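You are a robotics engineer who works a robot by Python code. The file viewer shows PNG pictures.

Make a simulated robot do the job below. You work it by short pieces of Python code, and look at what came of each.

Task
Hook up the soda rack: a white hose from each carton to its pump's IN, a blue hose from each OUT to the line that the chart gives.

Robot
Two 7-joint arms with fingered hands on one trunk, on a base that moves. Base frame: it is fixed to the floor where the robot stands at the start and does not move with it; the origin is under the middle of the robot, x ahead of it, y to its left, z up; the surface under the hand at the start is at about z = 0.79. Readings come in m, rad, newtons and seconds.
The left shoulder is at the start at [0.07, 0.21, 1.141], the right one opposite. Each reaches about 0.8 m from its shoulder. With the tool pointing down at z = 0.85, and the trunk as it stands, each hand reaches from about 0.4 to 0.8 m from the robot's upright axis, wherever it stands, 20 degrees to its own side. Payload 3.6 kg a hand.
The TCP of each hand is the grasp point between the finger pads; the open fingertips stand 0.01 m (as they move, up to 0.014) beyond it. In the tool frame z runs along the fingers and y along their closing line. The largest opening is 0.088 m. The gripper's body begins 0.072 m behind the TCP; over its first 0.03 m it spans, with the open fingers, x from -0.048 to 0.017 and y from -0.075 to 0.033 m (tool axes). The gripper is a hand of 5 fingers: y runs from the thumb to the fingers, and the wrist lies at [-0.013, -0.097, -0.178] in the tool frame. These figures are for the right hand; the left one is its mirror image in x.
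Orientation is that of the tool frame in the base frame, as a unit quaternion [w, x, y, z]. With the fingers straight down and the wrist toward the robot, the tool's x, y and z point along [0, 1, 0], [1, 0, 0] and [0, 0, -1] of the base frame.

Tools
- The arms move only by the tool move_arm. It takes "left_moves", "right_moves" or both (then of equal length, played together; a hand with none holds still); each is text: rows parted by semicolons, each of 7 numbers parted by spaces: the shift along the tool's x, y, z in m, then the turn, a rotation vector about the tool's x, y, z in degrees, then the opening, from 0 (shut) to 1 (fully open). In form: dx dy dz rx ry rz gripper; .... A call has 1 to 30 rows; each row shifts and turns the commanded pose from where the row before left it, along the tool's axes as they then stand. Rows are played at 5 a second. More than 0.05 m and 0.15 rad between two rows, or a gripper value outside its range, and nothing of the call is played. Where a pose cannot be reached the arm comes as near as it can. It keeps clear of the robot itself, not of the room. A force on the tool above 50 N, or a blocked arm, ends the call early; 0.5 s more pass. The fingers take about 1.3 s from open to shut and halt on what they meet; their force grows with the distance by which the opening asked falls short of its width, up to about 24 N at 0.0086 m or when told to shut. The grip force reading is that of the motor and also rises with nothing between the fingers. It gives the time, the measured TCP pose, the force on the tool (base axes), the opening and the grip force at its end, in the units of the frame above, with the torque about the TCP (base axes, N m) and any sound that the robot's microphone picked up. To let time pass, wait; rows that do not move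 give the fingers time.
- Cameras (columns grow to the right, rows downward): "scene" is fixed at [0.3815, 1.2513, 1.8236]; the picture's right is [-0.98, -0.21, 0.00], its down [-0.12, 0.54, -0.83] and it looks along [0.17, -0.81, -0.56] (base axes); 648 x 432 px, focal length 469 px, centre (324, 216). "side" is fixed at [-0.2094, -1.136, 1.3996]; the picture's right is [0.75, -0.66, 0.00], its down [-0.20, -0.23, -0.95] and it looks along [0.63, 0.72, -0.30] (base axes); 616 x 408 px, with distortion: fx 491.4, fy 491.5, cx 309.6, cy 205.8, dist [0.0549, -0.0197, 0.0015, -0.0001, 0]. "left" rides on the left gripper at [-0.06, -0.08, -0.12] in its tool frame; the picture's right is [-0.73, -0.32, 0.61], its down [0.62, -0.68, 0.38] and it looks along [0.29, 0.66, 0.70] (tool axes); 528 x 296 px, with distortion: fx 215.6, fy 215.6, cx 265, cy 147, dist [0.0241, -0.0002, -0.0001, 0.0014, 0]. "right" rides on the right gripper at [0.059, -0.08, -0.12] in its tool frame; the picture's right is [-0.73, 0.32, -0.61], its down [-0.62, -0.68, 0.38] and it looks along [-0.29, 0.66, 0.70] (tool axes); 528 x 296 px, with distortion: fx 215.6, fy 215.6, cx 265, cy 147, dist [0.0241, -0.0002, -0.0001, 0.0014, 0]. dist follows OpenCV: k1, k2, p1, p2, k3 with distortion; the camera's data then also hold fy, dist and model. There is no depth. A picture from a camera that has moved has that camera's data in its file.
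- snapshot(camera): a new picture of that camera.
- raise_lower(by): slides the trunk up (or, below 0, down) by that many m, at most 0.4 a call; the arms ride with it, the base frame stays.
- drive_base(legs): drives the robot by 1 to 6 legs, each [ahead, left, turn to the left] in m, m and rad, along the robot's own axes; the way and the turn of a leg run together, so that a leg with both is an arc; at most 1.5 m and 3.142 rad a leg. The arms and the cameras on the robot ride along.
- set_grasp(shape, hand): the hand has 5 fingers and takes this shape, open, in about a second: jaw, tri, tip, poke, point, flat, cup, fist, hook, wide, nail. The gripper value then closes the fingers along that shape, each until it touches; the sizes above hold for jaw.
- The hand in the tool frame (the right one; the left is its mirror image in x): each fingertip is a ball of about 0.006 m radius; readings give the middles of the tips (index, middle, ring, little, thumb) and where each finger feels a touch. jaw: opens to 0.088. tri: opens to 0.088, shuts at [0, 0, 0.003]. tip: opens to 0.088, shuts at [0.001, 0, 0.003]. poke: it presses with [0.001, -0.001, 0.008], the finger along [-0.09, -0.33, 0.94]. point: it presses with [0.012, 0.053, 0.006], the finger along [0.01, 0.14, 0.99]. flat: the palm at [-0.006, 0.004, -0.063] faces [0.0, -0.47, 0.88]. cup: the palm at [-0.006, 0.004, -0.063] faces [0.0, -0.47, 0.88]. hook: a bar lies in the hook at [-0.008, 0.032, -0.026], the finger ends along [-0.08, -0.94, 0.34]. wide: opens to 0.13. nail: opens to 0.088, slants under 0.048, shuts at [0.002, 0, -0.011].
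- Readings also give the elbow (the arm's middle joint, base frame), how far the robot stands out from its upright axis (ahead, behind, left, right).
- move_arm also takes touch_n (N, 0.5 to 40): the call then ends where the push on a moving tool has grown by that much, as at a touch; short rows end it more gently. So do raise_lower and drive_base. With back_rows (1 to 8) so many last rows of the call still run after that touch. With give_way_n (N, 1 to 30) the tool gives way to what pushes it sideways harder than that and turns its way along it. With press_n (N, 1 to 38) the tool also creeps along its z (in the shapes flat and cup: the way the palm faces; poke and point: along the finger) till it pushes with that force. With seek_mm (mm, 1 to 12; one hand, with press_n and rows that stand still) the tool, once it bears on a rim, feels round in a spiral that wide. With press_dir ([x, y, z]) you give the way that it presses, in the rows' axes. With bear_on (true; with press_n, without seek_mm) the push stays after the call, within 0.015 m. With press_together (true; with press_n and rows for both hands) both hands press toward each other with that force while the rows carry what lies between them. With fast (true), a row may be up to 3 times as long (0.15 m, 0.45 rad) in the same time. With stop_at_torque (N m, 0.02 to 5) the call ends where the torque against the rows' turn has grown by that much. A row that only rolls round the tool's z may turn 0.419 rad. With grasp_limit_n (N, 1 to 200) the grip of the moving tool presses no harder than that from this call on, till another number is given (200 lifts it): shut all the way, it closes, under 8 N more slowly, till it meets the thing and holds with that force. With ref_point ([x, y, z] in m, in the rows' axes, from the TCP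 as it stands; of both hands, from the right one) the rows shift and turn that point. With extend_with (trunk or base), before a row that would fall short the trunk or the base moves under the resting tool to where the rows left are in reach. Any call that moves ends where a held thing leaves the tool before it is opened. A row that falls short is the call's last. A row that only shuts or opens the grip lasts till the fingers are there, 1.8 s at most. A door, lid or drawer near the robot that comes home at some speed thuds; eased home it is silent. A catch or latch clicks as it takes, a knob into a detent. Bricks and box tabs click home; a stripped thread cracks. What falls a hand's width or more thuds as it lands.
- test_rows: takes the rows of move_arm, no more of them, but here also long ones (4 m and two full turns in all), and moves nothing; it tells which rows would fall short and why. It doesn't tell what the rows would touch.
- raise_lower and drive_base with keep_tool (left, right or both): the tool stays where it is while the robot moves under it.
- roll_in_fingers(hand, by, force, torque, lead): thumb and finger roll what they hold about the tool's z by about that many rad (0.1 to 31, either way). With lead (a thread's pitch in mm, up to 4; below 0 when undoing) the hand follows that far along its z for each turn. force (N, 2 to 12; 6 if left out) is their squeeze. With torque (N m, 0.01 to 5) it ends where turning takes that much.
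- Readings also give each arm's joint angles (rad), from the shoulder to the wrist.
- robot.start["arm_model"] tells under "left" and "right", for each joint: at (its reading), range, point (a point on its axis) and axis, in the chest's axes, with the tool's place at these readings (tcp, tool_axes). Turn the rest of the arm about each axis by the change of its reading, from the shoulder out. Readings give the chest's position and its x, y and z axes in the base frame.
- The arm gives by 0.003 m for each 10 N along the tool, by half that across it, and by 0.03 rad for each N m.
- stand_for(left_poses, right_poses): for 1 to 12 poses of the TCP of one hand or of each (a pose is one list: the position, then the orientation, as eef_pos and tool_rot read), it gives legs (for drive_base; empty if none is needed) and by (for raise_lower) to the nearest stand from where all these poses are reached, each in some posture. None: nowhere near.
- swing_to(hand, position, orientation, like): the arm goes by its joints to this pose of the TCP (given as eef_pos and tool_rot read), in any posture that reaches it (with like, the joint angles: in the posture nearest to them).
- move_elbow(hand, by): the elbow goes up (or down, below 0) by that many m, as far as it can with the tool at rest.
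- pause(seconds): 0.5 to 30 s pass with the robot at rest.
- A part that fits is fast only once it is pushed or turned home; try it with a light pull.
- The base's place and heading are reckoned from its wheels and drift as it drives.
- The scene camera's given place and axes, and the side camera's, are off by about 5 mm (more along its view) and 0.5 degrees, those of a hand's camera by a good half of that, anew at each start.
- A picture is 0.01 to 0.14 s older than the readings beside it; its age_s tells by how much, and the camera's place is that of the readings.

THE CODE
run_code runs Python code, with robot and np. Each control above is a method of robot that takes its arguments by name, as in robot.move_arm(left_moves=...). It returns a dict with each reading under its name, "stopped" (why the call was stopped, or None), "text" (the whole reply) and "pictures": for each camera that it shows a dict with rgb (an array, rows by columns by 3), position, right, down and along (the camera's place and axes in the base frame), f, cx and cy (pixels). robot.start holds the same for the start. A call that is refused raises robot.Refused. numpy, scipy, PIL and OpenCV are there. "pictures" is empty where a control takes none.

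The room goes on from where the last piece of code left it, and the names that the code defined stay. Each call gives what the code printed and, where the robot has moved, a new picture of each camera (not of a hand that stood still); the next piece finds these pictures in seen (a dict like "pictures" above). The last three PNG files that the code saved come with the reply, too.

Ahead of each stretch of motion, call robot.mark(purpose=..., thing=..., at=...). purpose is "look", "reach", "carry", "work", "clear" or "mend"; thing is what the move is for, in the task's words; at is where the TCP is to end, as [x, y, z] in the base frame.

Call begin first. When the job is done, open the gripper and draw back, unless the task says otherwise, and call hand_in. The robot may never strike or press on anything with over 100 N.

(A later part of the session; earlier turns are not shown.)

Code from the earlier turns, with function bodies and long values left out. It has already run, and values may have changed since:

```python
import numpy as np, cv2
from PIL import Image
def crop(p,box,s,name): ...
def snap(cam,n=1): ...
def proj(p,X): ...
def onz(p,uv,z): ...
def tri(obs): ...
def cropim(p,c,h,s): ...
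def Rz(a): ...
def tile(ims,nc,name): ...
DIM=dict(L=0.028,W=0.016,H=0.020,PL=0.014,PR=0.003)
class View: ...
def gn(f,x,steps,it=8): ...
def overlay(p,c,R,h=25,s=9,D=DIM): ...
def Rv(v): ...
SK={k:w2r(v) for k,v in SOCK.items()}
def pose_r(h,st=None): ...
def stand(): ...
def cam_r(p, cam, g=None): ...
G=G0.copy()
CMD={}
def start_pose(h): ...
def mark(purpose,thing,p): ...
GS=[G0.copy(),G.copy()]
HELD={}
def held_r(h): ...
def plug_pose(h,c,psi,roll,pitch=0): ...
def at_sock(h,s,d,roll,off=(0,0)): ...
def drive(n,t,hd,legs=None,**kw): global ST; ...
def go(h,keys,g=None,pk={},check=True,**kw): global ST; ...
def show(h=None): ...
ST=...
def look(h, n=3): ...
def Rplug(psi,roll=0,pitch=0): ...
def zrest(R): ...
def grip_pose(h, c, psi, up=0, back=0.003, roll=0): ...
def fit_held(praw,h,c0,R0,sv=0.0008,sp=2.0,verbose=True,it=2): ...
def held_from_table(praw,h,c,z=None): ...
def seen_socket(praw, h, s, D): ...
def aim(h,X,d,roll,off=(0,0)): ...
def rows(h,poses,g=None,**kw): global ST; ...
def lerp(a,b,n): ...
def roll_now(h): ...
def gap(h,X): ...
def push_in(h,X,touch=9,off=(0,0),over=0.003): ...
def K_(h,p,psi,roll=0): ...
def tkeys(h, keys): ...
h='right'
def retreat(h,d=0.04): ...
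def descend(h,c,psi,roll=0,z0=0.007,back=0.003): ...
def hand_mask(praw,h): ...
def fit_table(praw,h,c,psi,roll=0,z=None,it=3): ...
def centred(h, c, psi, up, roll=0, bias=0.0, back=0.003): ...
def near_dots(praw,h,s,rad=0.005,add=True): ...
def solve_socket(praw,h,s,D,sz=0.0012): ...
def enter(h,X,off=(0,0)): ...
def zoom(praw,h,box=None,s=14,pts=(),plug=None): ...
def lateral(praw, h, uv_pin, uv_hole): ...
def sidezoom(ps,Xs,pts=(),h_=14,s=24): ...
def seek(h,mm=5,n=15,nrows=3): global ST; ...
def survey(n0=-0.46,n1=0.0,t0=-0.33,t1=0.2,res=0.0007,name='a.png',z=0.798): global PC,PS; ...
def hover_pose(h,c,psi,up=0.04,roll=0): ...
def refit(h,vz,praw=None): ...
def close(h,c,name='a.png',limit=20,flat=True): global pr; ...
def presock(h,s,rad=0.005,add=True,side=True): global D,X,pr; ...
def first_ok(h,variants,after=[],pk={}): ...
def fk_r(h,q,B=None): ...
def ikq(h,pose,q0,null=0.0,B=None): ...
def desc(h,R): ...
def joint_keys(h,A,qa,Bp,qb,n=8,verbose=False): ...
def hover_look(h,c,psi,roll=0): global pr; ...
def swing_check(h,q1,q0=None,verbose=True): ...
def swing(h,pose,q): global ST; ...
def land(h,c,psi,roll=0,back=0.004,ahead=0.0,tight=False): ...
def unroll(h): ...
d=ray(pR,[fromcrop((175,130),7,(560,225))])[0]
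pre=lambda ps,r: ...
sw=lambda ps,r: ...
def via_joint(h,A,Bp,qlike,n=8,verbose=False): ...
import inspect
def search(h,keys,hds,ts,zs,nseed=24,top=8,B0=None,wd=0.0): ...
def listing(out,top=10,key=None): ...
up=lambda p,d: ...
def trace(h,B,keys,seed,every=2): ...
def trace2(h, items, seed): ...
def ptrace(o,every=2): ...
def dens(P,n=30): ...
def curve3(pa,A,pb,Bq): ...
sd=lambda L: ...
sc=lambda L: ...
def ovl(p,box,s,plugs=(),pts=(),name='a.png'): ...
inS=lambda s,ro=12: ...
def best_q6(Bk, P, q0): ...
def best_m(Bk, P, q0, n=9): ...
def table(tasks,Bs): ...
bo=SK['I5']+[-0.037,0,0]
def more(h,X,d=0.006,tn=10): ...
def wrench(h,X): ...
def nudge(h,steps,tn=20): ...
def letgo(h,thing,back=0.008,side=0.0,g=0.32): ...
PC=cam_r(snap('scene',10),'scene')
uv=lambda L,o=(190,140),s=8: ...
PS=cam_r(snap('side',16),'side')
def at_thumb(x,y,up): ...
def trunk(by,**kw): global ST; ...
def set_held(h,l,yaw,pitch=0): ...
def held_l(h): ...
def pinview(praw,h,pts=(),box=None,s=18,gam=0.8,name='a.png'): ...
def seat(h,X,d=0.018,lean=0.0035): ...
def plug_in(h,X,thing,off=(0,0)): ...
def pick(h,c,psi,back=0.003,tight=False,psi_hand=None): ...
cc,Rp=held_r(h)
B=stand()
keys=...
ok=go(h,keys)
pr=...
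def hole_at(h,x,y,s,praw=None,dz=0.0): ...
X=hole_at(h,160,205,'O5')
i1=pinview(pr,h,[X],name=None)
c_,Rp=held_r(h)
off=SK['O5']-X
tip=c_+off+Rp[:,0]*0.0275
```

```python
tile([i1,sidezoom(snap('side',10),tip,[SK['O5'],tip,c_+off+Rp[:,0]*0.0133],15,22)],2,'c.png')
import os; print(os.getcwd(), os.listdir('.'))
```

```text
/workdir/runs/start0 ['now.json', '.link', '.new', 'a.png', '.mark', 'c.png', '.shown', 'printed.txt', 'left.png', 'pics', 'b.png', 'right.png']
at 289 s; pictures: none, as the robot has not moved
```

View /workdir/runs/start0/c.png

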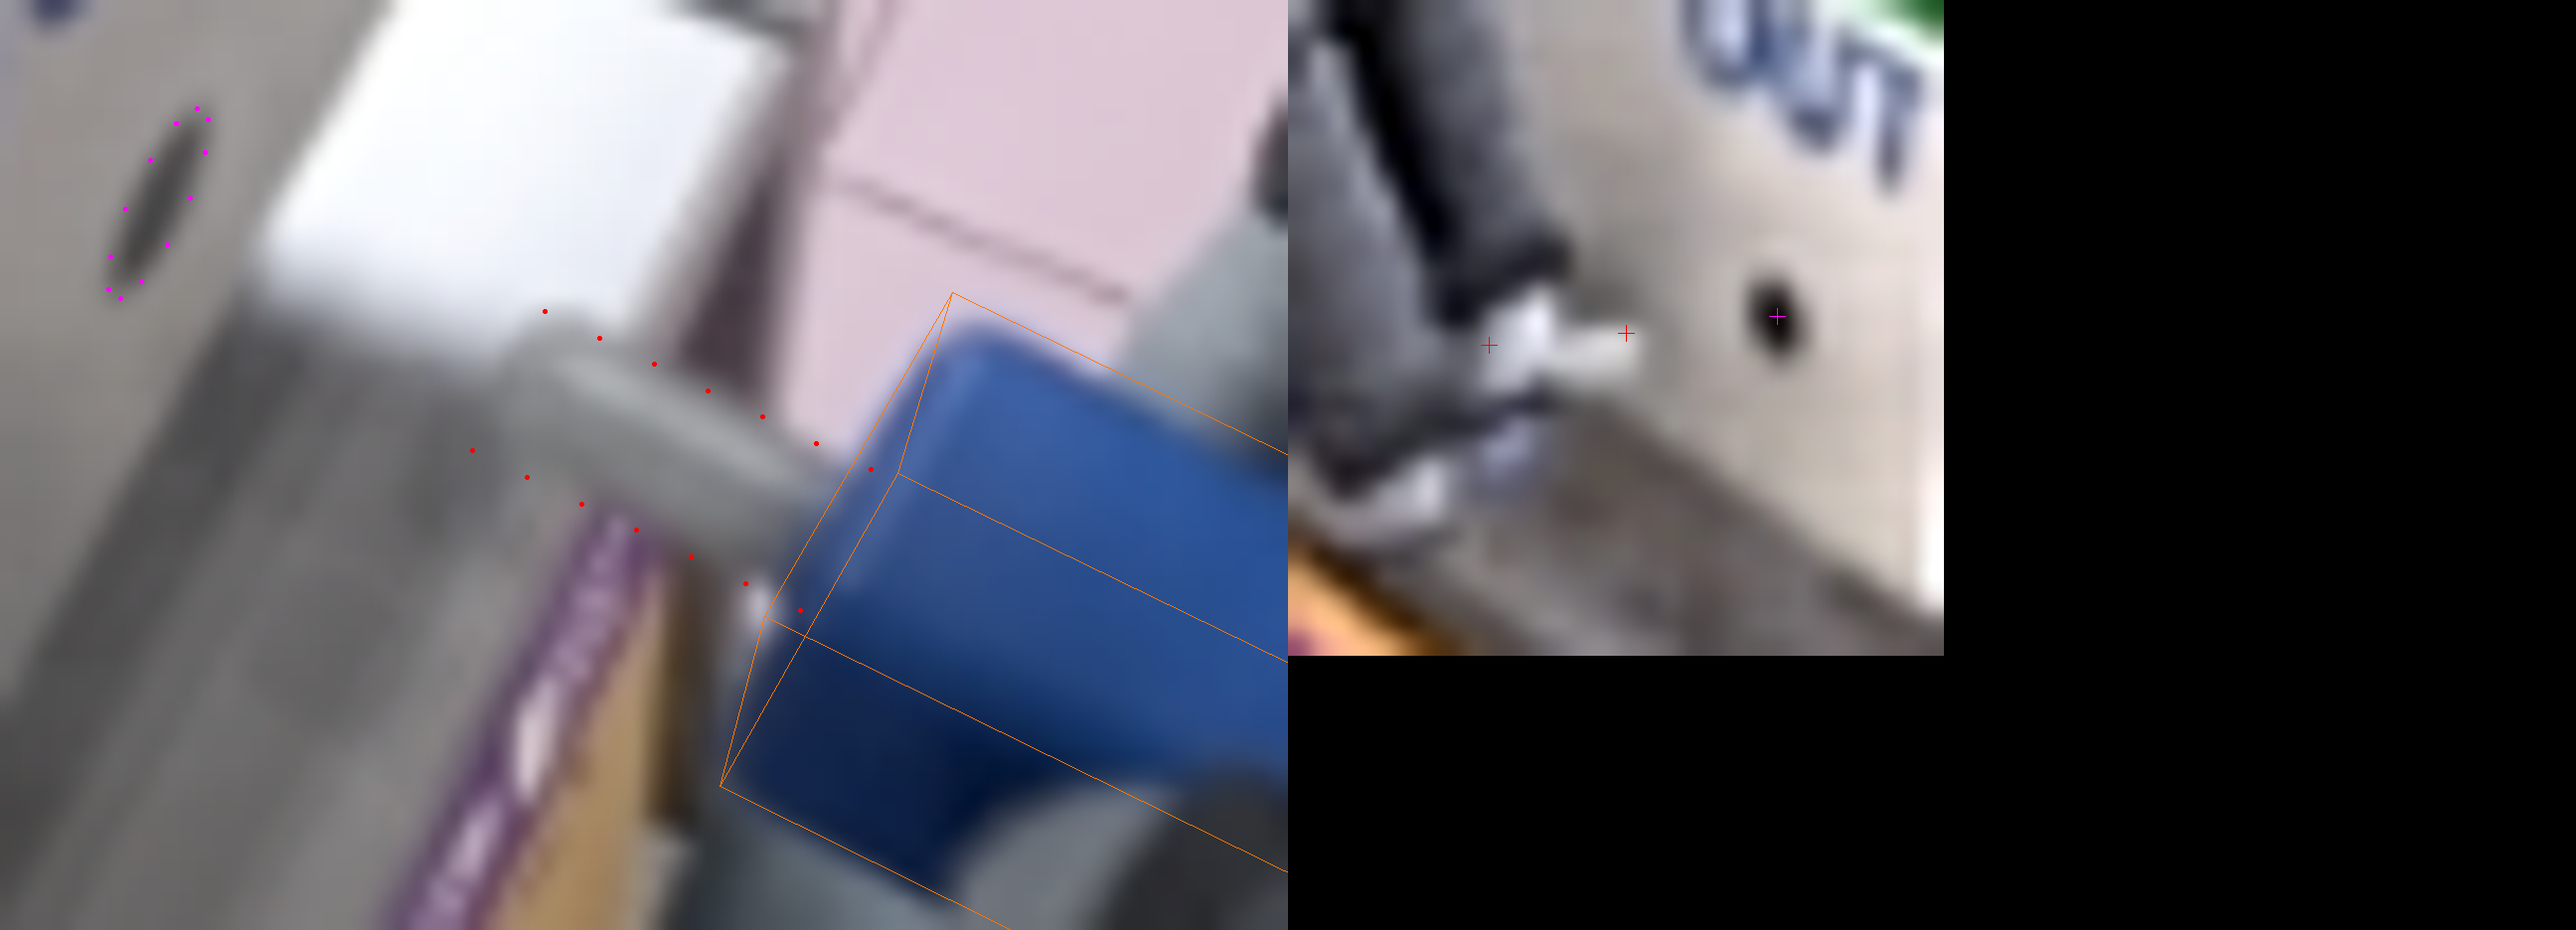

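```python
print(plug_in(h,X,'blue hose plug in GINGER pump OUT',off=(0.0004,0.0012)))
```

```text
right p [-0.0185 -0.2552  0.9882] F [-4.6 -1.7 -1.6] w 0.0101 gf 20.2 q [-0.21  2.19 -1.23  1.7  -1.64  0.45 -0.11] t 291.8
   tips [[5.3, 10.1, 2.8], [-2.4, -11.8, 1.8]] touch [[3.9, 7.1, 3.0], [-8.5, 8.9, 3.2], [-2.8, -9.4, 1.9]]
  EXTRA: ["stopped in row 8 (right hand): the force on the tool changed by as much as was asked; the commanded pose now lies on the row's line, as far along as the tool got"]
body front - socket mm [-11.7  -1.    1.3] axis [ 1.     0.002 -0.003]
   F [-4.6 -1.7 -1.6] M about pin [ 0.036 -0.055  0.027] False
NOT ENTERED
False
at 292 s; pictures: scene, right, side
```

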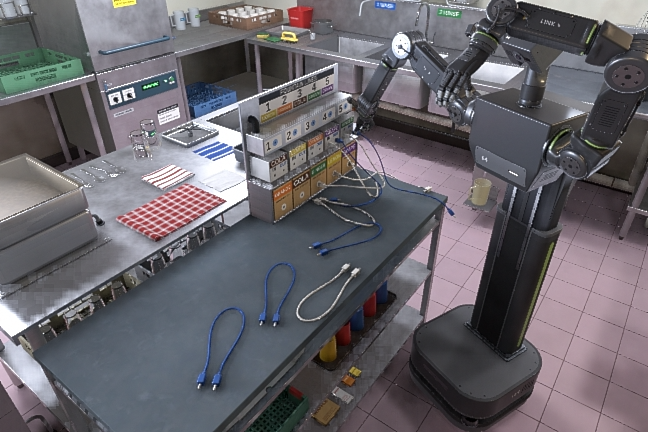

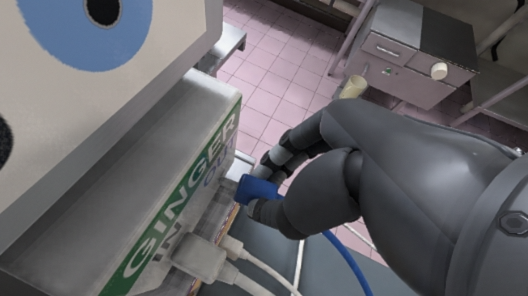

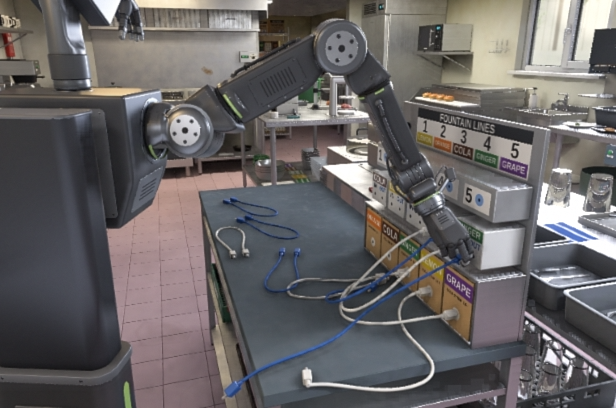

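```python
praw=snap(h,10); i1=pinview(praw,h,[X],name=None,box=(200,152,262,204)); c_,Rp=held_r(h); off=SK['O5']-X; tip=c_+off+Rp[:,0]*0.0275
i2=sidezoom(snap('side',10),tip,[SK['O5'],tip,c_+off+Rp[:,0]*0.0133],15,22)
o=Image.new('RGB',(i1.width+i2.width,i1.height)); o.paste(i1,(0,0)); o.paste(i2,(i1.width,0)); o.save('a.png')
```

```text
at 292 s; pictures: a.png
```

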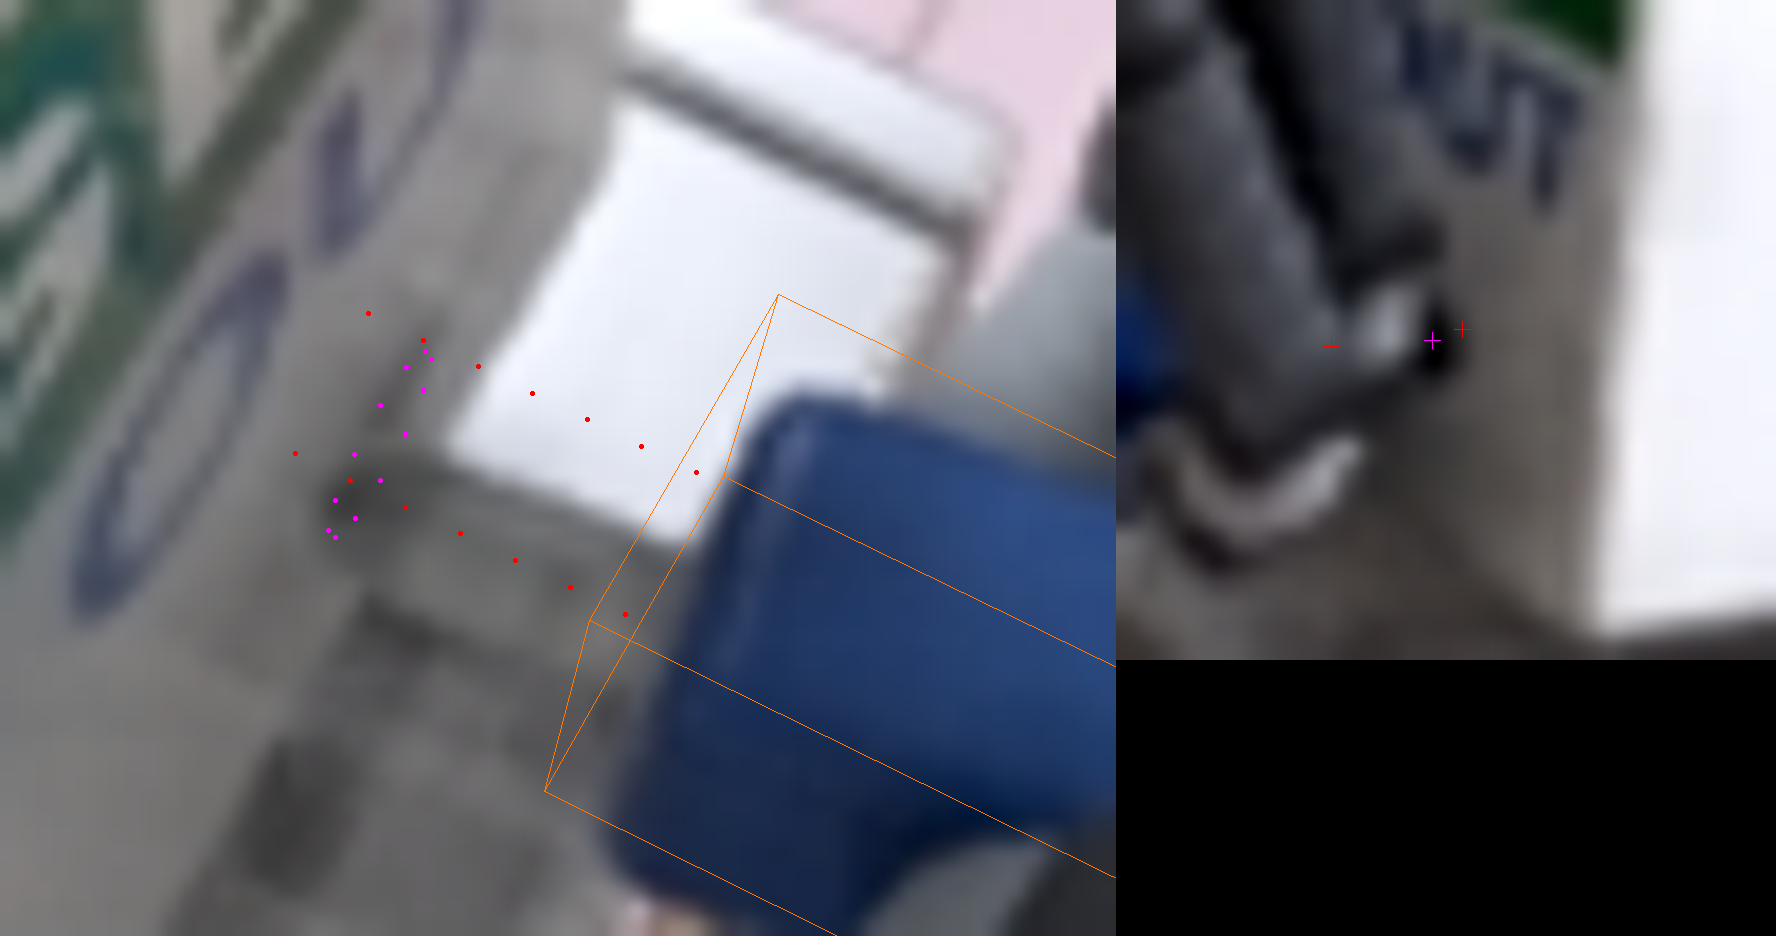

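```python
a=start_pose(h); mark('mend','blue hose plug at GINGER pump OUT',a[0]-[0.008,0,0]); rows(h,[(a[0]-[0.010,0,0],a[1])])
def both(h,s,X,name='a.png'):
    i1=pinview(pr,h,[X],name=None); c_,Rp=held_r(h); off=SK[s]-X; tip=c_+off+Rp[:,0]*0.0275
    i2=sidezoom(snap('side',10),tip,[SK[s],tip,c_+off+Rp[:,0]*0.0133],15,22)
    o=Image.new('RGB',(i1.width+i2.width,i1.height)); o.paste(i1,(0,0)); o.paste(i2,(i1.width,0)); o.save(name)
pr=look(h,10); both(h,'O5',X); gap(h,X)
```

```text
right p [-0.0274 -0.252   0.9879] F [-0.7  0.7 -0.4] w 0.01 gf 20.0 q [-0.21  2.22 -1.23  1.75 -1.7   0.44 -0.03] t 292.8
   tips [[4.5, 11.2, 3.5], [-0.5, -13.1, 1.3]] touch [[5.1, 7.5, 2.8], [-7.8, 7.5, 3.0], [-1.0, -8.8, 1.4]]
body front - socket mm [-20.8   0.6   1. ] axis [ 1.     0.003 -0.002]
at 293 s; pictures: scene, right, side, a.png
```

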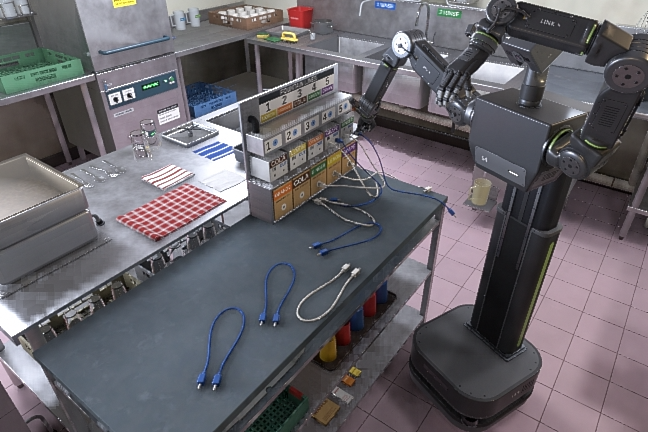

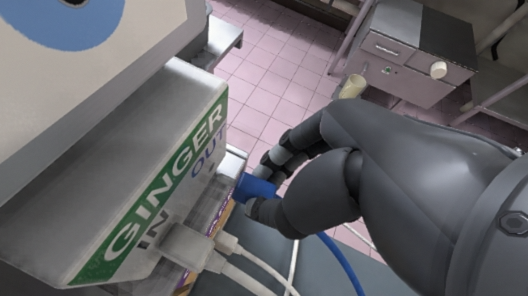

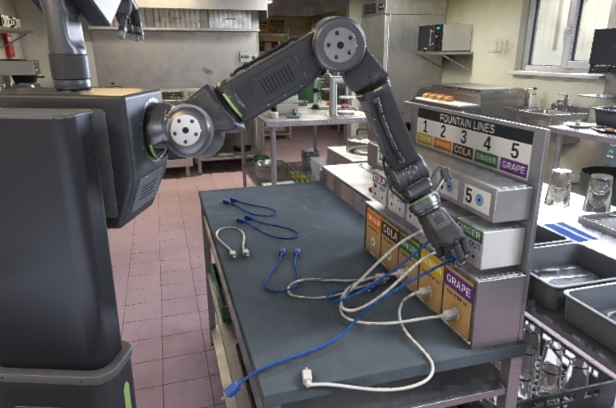

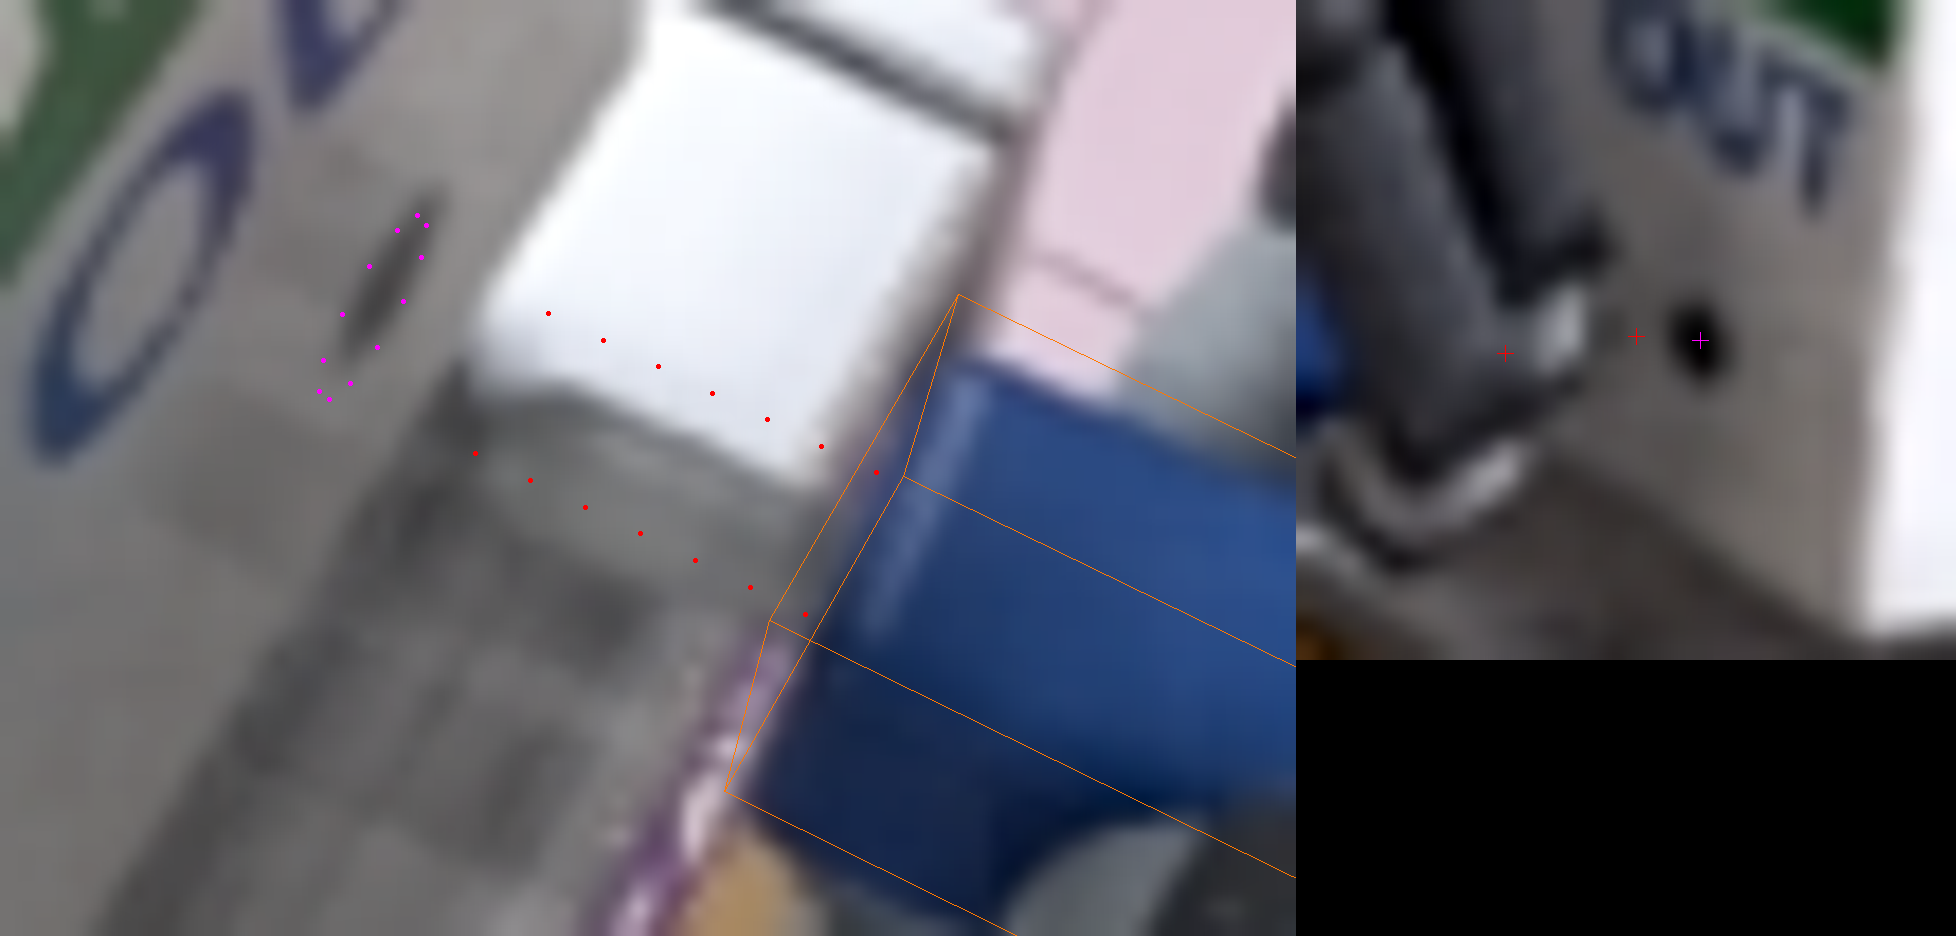

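```python
X=hole_at(h,388,277,'O5'); set_held(h,[3.2,2.2,-1.1],0.3); gap(h,X); pinview(pr,h,[X])
```

```text
socket - model [-1.7 -4.5  0. ]
body front - socket mm [-21.3   3.8   1.3] axis [0.999 0.046 0.006]
at 293 s; pictures: a.png
```

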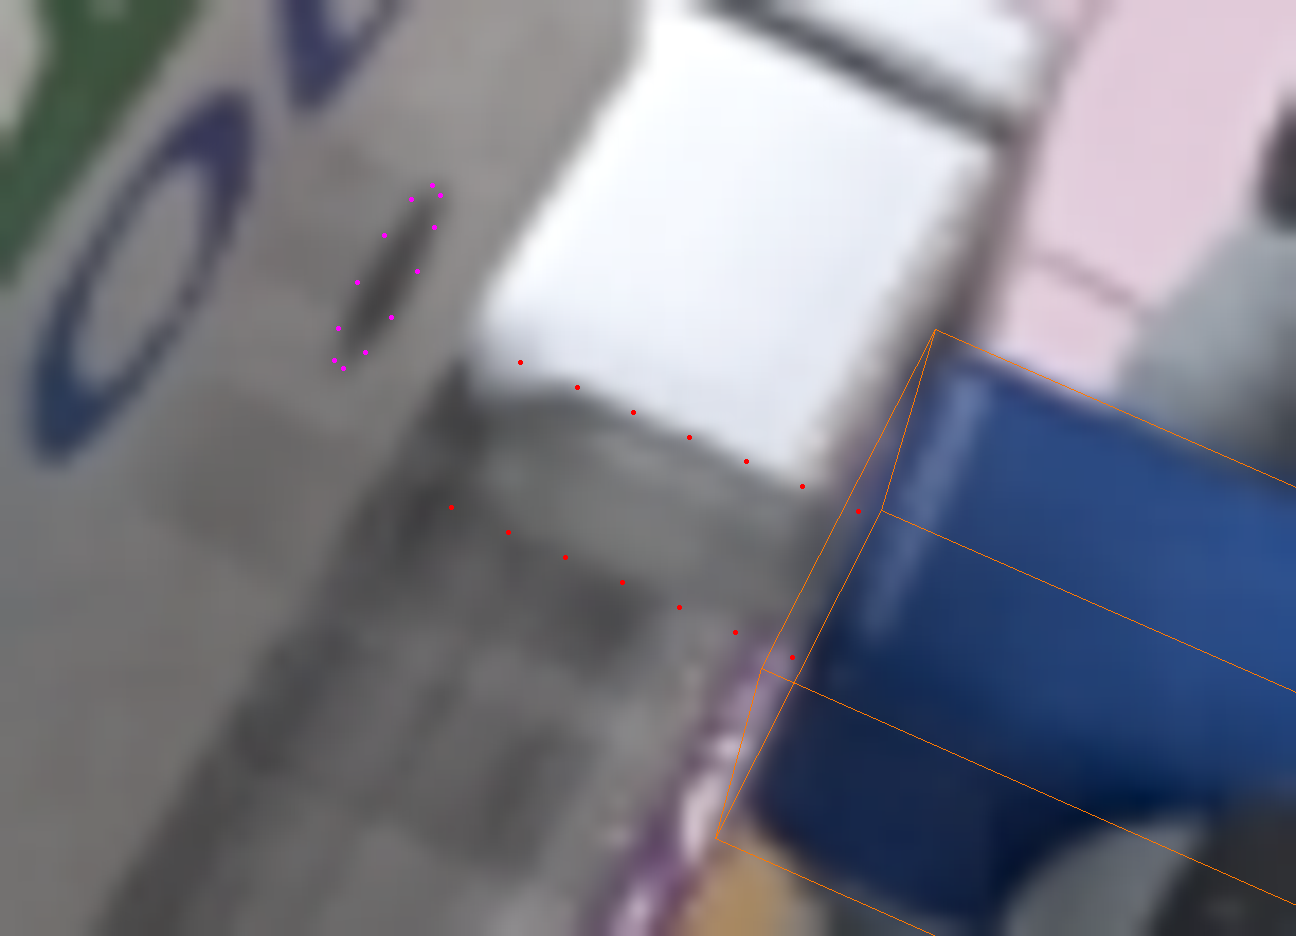

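```python
def enter(h,X,off=(0,0),maxang=3.2):
    a=start_pose(h); R=a[1]; ax=R@HELD[h][1][:,0]; w=np.cross(ax,[1,0,0]); ang=np.degrees(np.linalg.norm(w))
    if ang>maxang: R=Rv(w*(1-2.0/ang))@R
    tip=HELD[h][0]+HELD[h][1][:,0]*(DIM['L']/2+DIM['PL']); X_=np.array(X)+[0,off[0],off[1]]
    at=lambda d:(X_+[-d,0,0]-R@tip,R)
    d0=X_[0]-(a[0]+a[1]@tip)[0]; b=at(min(0.0045,d0-0.001)); e=at(-0.0055)
    n=max(2,int(np.ceil(np.linalg.norm(b[0]-a[0])/0.004)))
    rows(h,lerp(a,b,n)+lerp(b,e,5),touch_n=6); g=gap(h,X); return (not ST['stopped']) and g[0]>-0.0115
print(plug_in(h,X,'blue hose plug in GINGER pump OUT',off=(0.0,0.0003)))
```

```text
right p [-0.0169 -0.257   0.9875] F [-3.9 -0.1 -1.1] w 0.01 gf 20.2 q [-0.2   2.19 -1.24  1.69 -1.63  0.45 -0.12] t 294.6
   tips [[7.7, 9.9, 3.4], [-0.5, -13.1, 1.3]] touch [[8.2, 7.9, 3.3], [-7.7, 7.9, 3.6], [-0.6, -9.5, 1.6]]
body front - socket mm [-10.5   0.4   0.9] axis [0.999 0.047 0.005]
   F [-3.9 -0.1 -1.1] M about pin [ 0.005 -0.008 -0.009] False
right p [-0.0053 -0.2557  0.9901] F [-16.2  -1.1   2.9] w 0.0104 gf 23.9 q [-0.19  2.15 -1.21  1.62 -1.54  0.49 -0.24] t 296.6
   tips [[3.8, 12.0, 3.2], [-7.7, -12.1, 1.3]] touch [[4.1, 7.4, 3.2], [-8.7, 8.5, 3.0], [-6.0, -8.8, 0.5]]
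body front - socket mm [1.1 1.7 3.4] axis [0.999 0.045 0.003]
   F [-16.2  -1.1   2.9] M about pin [-0.01   0.001 -0.126] False
NO SNAP
False
at 297 s; pictures: scene, right, left, side
```

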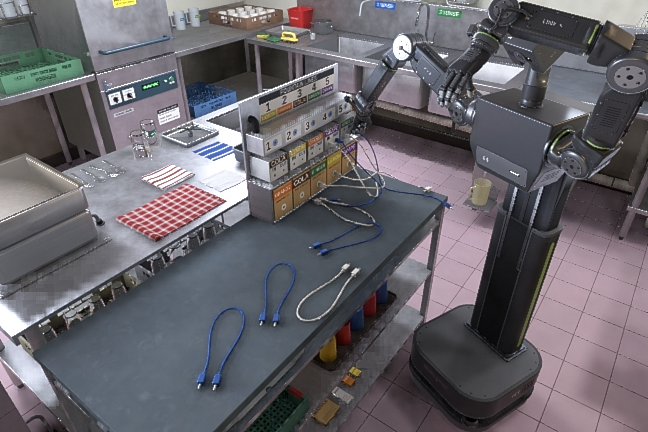

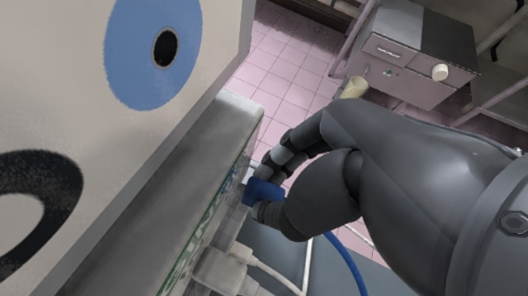

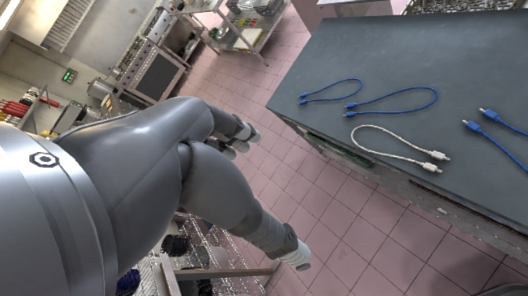

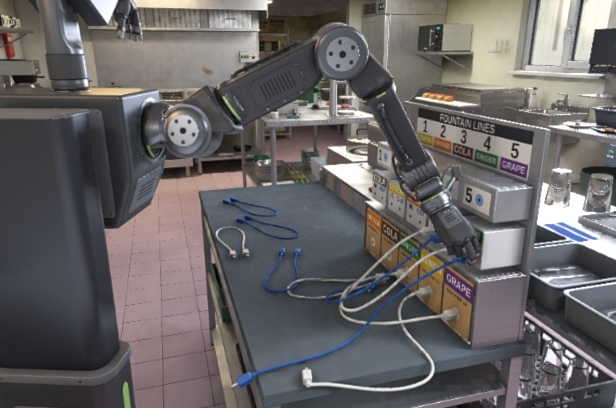

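```python
def finish(h,X,thing):
    F=np.array(ST[h+'_contact_force'])@Rz(G[2]); letgo(h,thing,back=max(0.004,-F[0]*0.0005),side=-F[1]*0.0008)
sn=nudge(h,[(0.5,2,0),(1.0,1.5,0),(1.5,1.5,0),(1.5,1.0,0)],tn=14); wrench(h,X); gap(h,X)
if sn: finish(h,X,'blue hose plug in GINGER pump OUT')
```

```text
right p [-0.0016 -0.2537  0.9891] F [-18.2  -8.5   2.4] w 0.0092 gf 23.5 q [-0.19  2.14 -1.19  1.6  -1.52  0.52 -0.25] t 298.1
   tips [[6.1, 10.8, 3.6], [-4.7, -11.6, 1.7]] touch [[7.0, 8.6, 6.4], [-7.8, 8.2, 2.7], [-5.5, -9.1, 2.2]]
  EXTRA: ['heard: snap']
   F [-18.2  -8.5   2.4] M about pin [-0.006  0.031 -0.13 ] True
body front - socket mm [4.8 3.6 2.4] axis [0.999 0.037 0.003]
right p [-0.0037 -0.2549  0.988 ] F [-2.2  0.7 -0.2] w 0.0313 gf 0.0 q [-0.19  2.16 -1.21  1.63 -1.56  0.48 -0.21] t 299.9
   tips [[6.7, 22.6, 2.8], [-0.3, -21.4, 2.0]] touch [[10.6, 23.1, 9.9]]
at 300 s; pictures: scene, right, left, side
```

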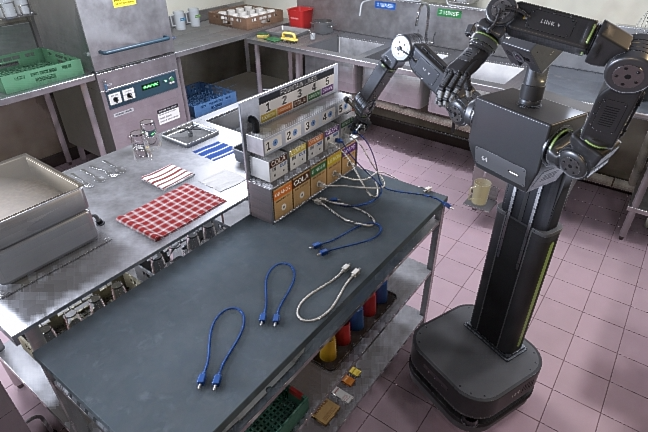

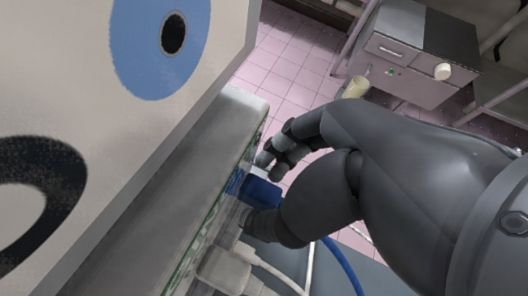

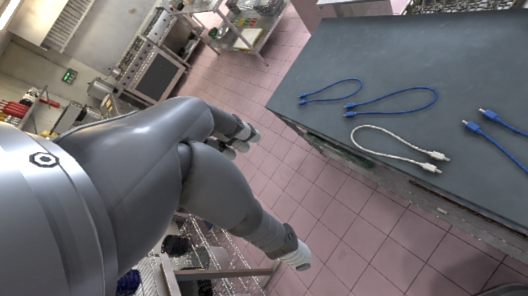

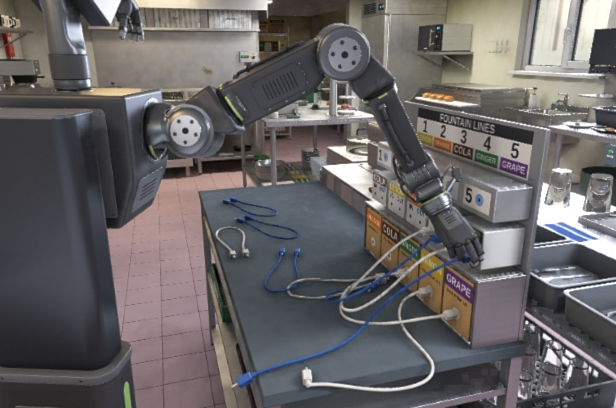

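```python
def seat(h,X,d=0.0205,lean=0.0075):
    a=start_pose(h); s=1 if h=='right' else -1
    ps=[(a[0]+[d*u,s*lean*max(0,(u-0.3)/0.7),0],a[1]) for u in np.linspace(0,1,9)[1:]]
    rows(h,ps,touch_n=24,grasp_limit_n=200); gap(h,X); wrench(h,X); return 'snap' in ST['text'] or 'click' in ST['text']
G[:2]+=Rz(G[2])[:2,:2]@(X-SK['O5'])[:2]; GS[-1]=G.copy(); CMD.clear(); print('tcp now',pose_r(h)[0])
survey(-0.52,0.0,-0.33,0.42,0.0008)
crop(snap('side',8),(215,235,480,408),6,'b.png'); crop(snap('scene',8),(300,165,465,265),10,'c.png')
```

```text
tcp now [-0.002  -0.2504  0.988 ]
at 300 s; pictures: a.png, b.png, c.png
```

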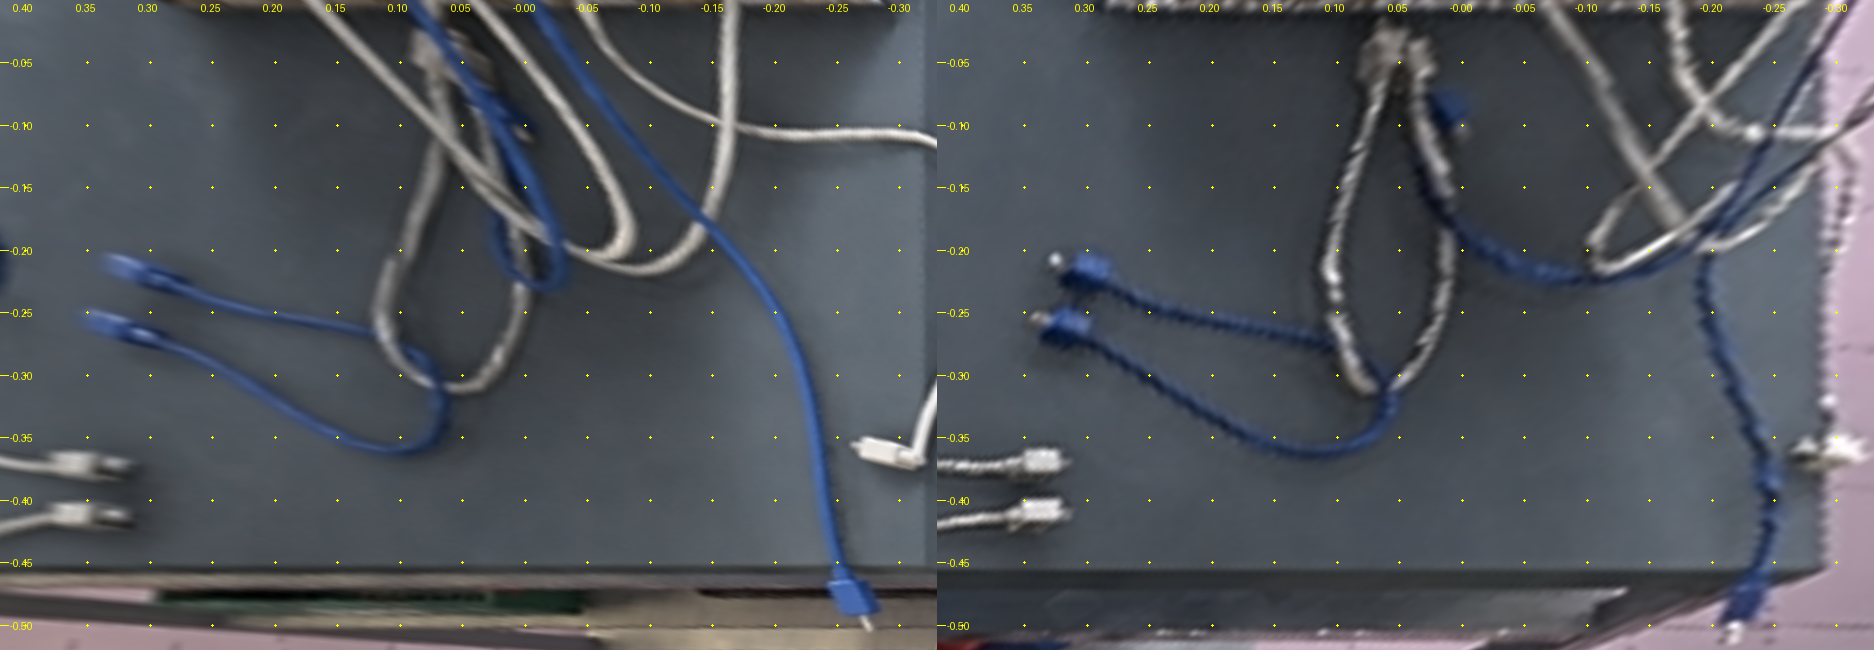

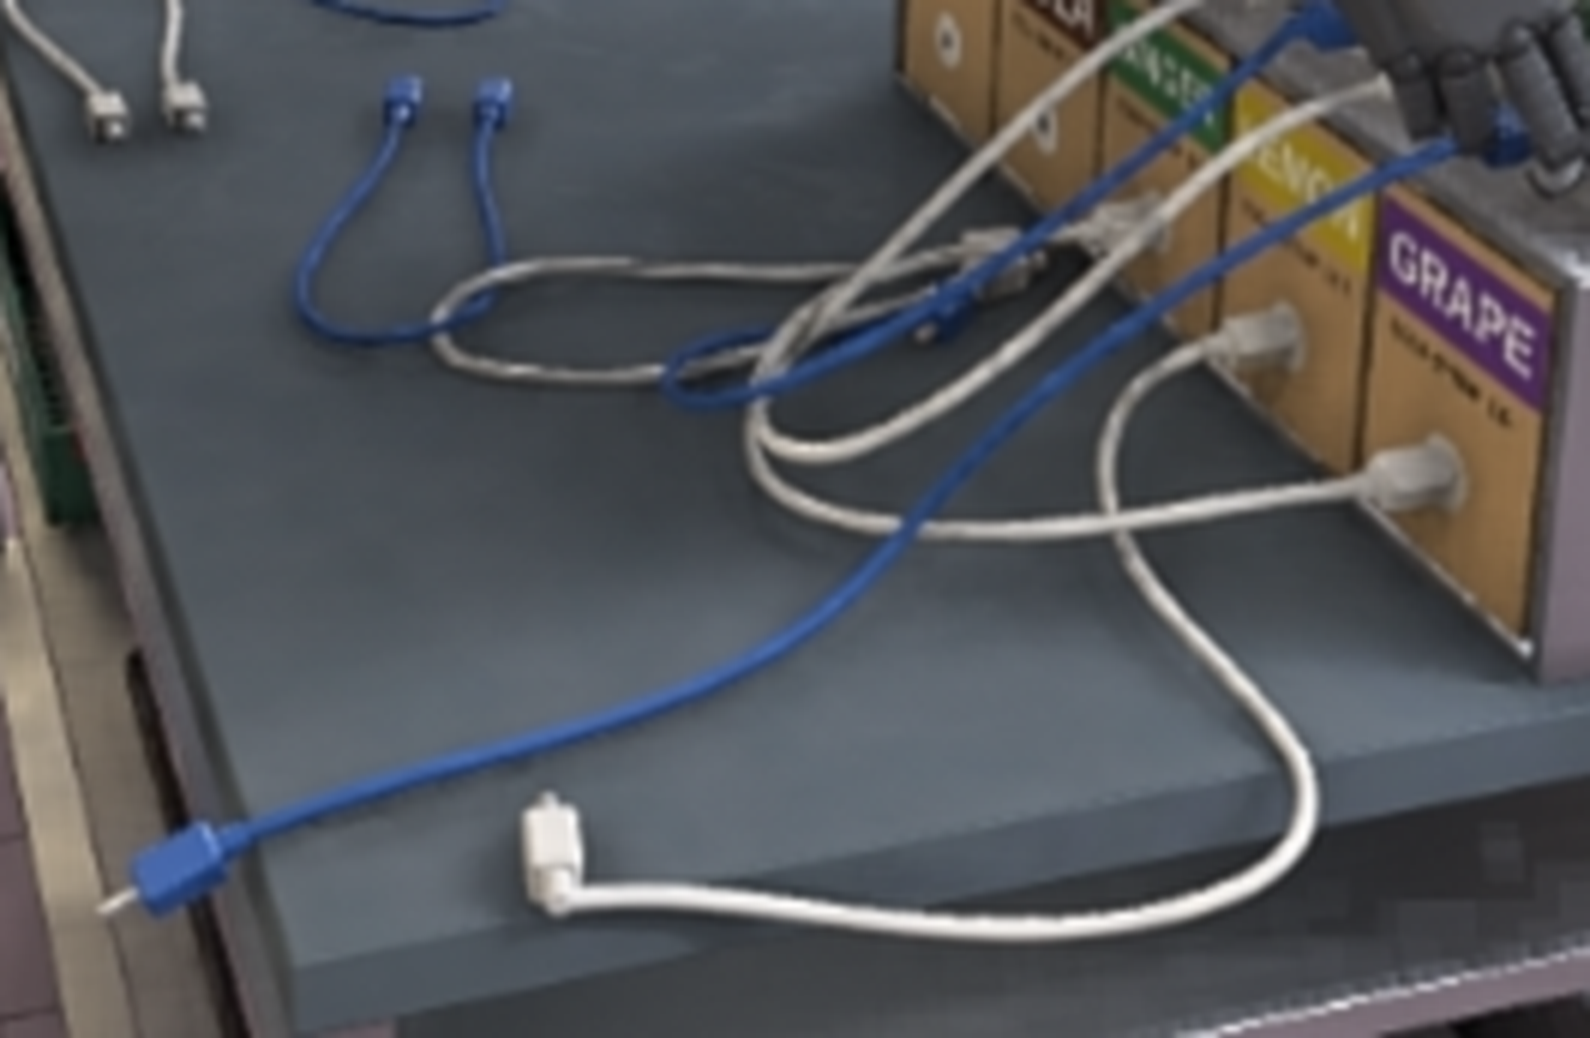

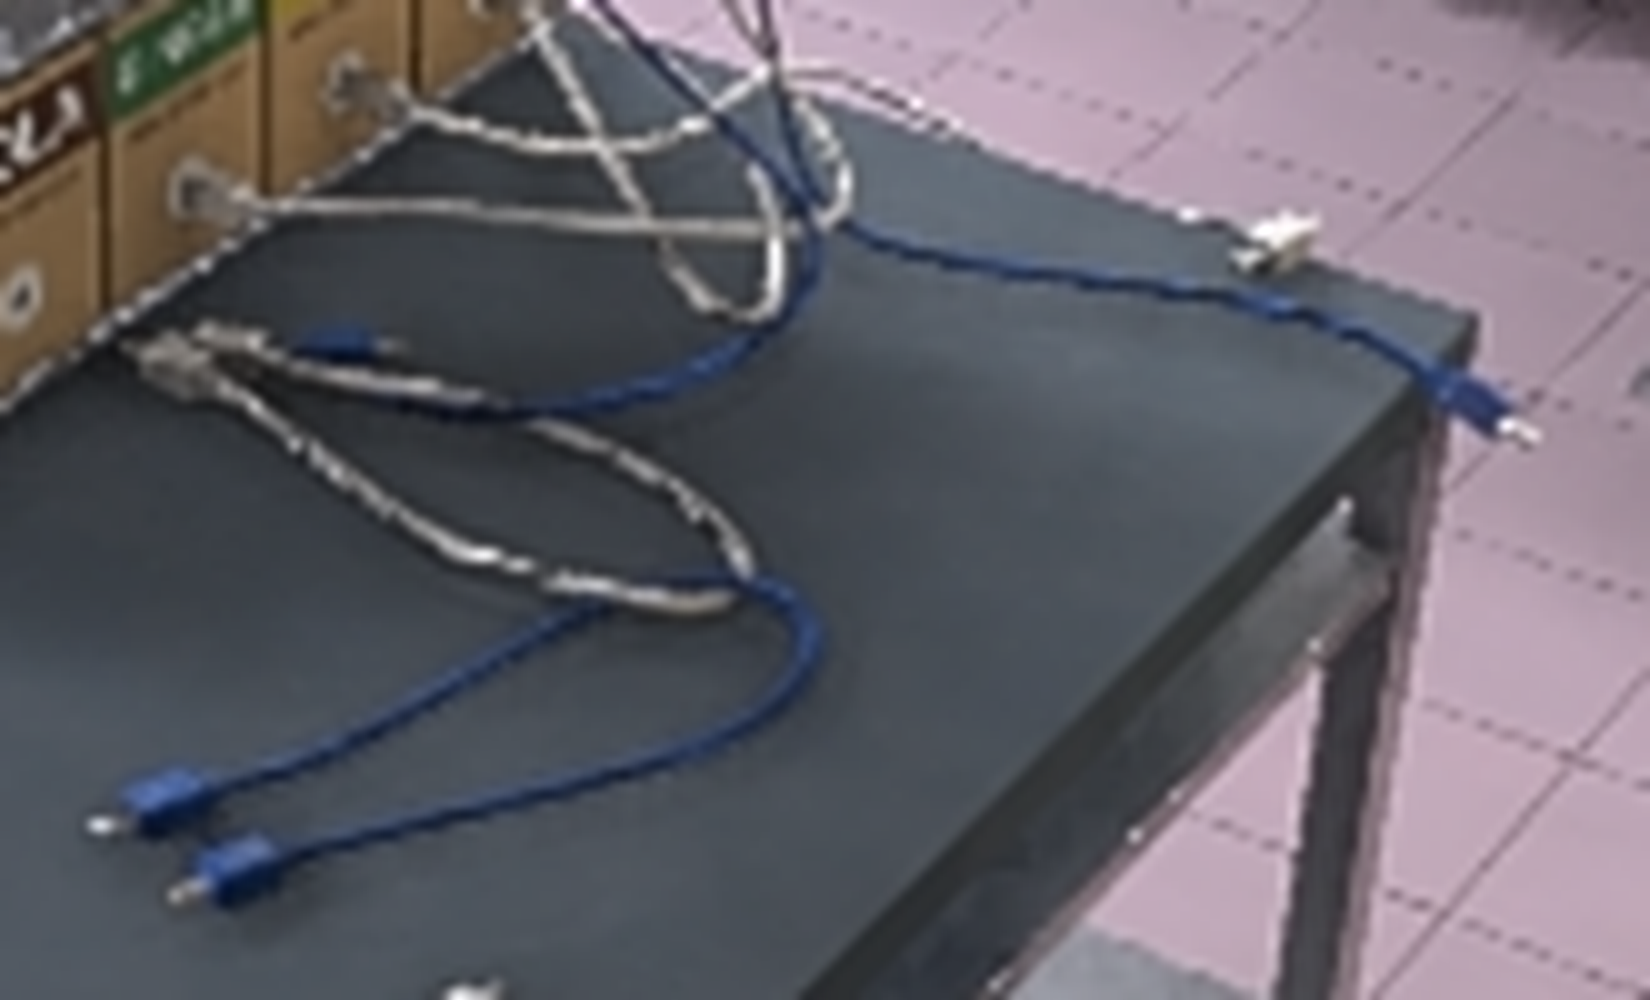

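```python
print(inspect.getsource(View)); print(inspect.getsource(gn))
PS=cam_r(snap('side',12),'side'); PC=cam_r(snap('scene',12),'scene')
sb=lambda x,y:np.array([215+(x+0.5)/6-0.5,235+(y+0.5)/6-0.5]); cb_=lambda x,y:np.array([300+(x+0.5)/10-0.5,165+(y+0.5)/10-0.5])
tip,r1=tri([(PS,sb(100,910)),(PC,cb_(1540,438))]); cen,r2=tri([(PS,sb(182,868)),(PC,cb_(1478,405))]); bo,r3=tri([(PS,sb(250,832)),(PC,cb_(1425,378))]); print(tip,r1,cen,r2,bo,r3)
def fit6(pics,c,psi,pitch,rolls=(0,30,60,90,120,150),excl=None,pad=3):
    res=[]
    for r0 in rolls:
        x=np.r_[c,psi,r0,pitch]; pose=lambda x:(x[:3],Rplug(x[3],x[4],x[5]))
        for k in range(2):
            vs=[View(p,*pose(x),pad=pad,excl=None if excl is None else excl[i]) for i,p in enumerate(pics)]
            x,e=gn(lambda x:np.concatenate([v.res(*pose(x)) for v in vs]),x,[5e-4]*3+[2,5,2])
        res.append((e,x))
    res.sort(key=lambda a:a[0])
    for e,x in res[:4]: print('  fit',round(e,1),x[:3].round(4),x[3:].round(1))
    return res[0][1]
d=tip-bo; x6=fit6([PS,PC],cen,np.degrees(np.arctan2(d[1],d[0]))%360,np.degrees(np.arcsin(-d[2]/np.linalg.norm(d))))
R6=Rplug(*x6[3:]); tile([overlay(PS,x6[:3],R6,20,20),overlay(PC,x6[:3],R6,20,20),cropim(PS,proj(PS,x6[:3])[0],20,20)[0],cropim(PC,proj(PC,x6[:3])[0],20,20)[0]],2,'a.png')
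```

```text
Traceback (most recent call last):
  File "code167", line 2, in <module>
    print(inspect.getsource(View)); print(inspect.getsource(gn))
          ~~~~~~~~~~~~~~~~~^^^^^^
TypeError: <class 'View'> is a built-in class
at 300 s; pictures: none, as the robot has not moved
```

```python
PS=cam_r(snap('side',12),'side'); PC=cam_r(snap('scene',12),'scene')
sb=lambda x,y:np.array([215+(x+0.5)/6-0.5,235+(y+0.5)/6-0.5]); cb_=lambda x,y:np.array([300+(x+0.5)/10-0.5,165+(y+0.5)/10-0.5])
tip,r1=tri([(PS,sb(100,910)),(PC,cb_(1540,438))]); cen,r2=tri([(PS,sb(182,868)),(PC,cb_(1478,405))]); bo,r3=tri([(PS,sb(250,832)),(PC,cb_(1425,378))]); print(tip,r1,cen,r2,bo,r3)
def fit6(pics,c,psi,pitch,rolls=(0,30,60,90,120,150),excl=None,pad=3):
    res=[]
    for r0 in rolls:
        x=np.r_[c,psi,r0,pitch]; pose=lambda x:(x[:3],Rplug(x[3],x[4],x[5]))
        for k in range(2):
            vs=[View(p,*pose(x),pad=pad,excl=None if excl is None else excl[i]) for i,p in enumerate(pics)]
            x,e=gn(lambda x:np.concatenate([v.res(*pose(x)) for v in vs]),x,[5e-4]*3+[2,5,2])
        res.append((e,x))
    res.sort(key=lambda a:a[0])
    for e,x in res[:4]: print('  fit',round(e,1),x[:3].round(4),x[3:].round(1))
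    return res[0][1]
d=tip-bo; x6=fit6([PS,PC],cen,np.degrees(np.arctan2(d[1],d[0]))%360,np.degrees(np.arcsin(-d[2]/np.linalg.norm(d))))
R6=Rplug(*x6[3:]); tile([overlay(PS,x6[:3],R6,20,16),overlay(PC,x6[:3],R6,20,16),cropim(PS,proj(PS,x6[:3])[0],20,16)[0],cropim(PC,proj(PC,x6[:3])[0],20,16)[0]],2,'a.png')
```

```text
[-0.5028 -0.249   0.7772] [array([-0.7,  0.4]), array([-0.3, -0.2])] [-0.4757 -0.2461  0.7846] [array([-0.7,  0.4]), array([-0.3, -0.2])] [-0.4527 -0.2429  0.7907] [array([-0.7,  0.5]), array([-0.3, -0.2])]
  fit 18.6 [-0.4754 -0.2424  0.783 ] [194.7  55.   11.1]
  fit 18.6 [-0.4754 -0.2429  0.7833] [192.7  57.   11.7]
  fit 18.8 [-0.4755 -0.2441  0.7842] [189.7 148.4  14.3]
  fit 18.8 [-0.4756 -0.2422  0.7829] [194.5 148.   10.7]
at 300 s; pictures: a.png
```

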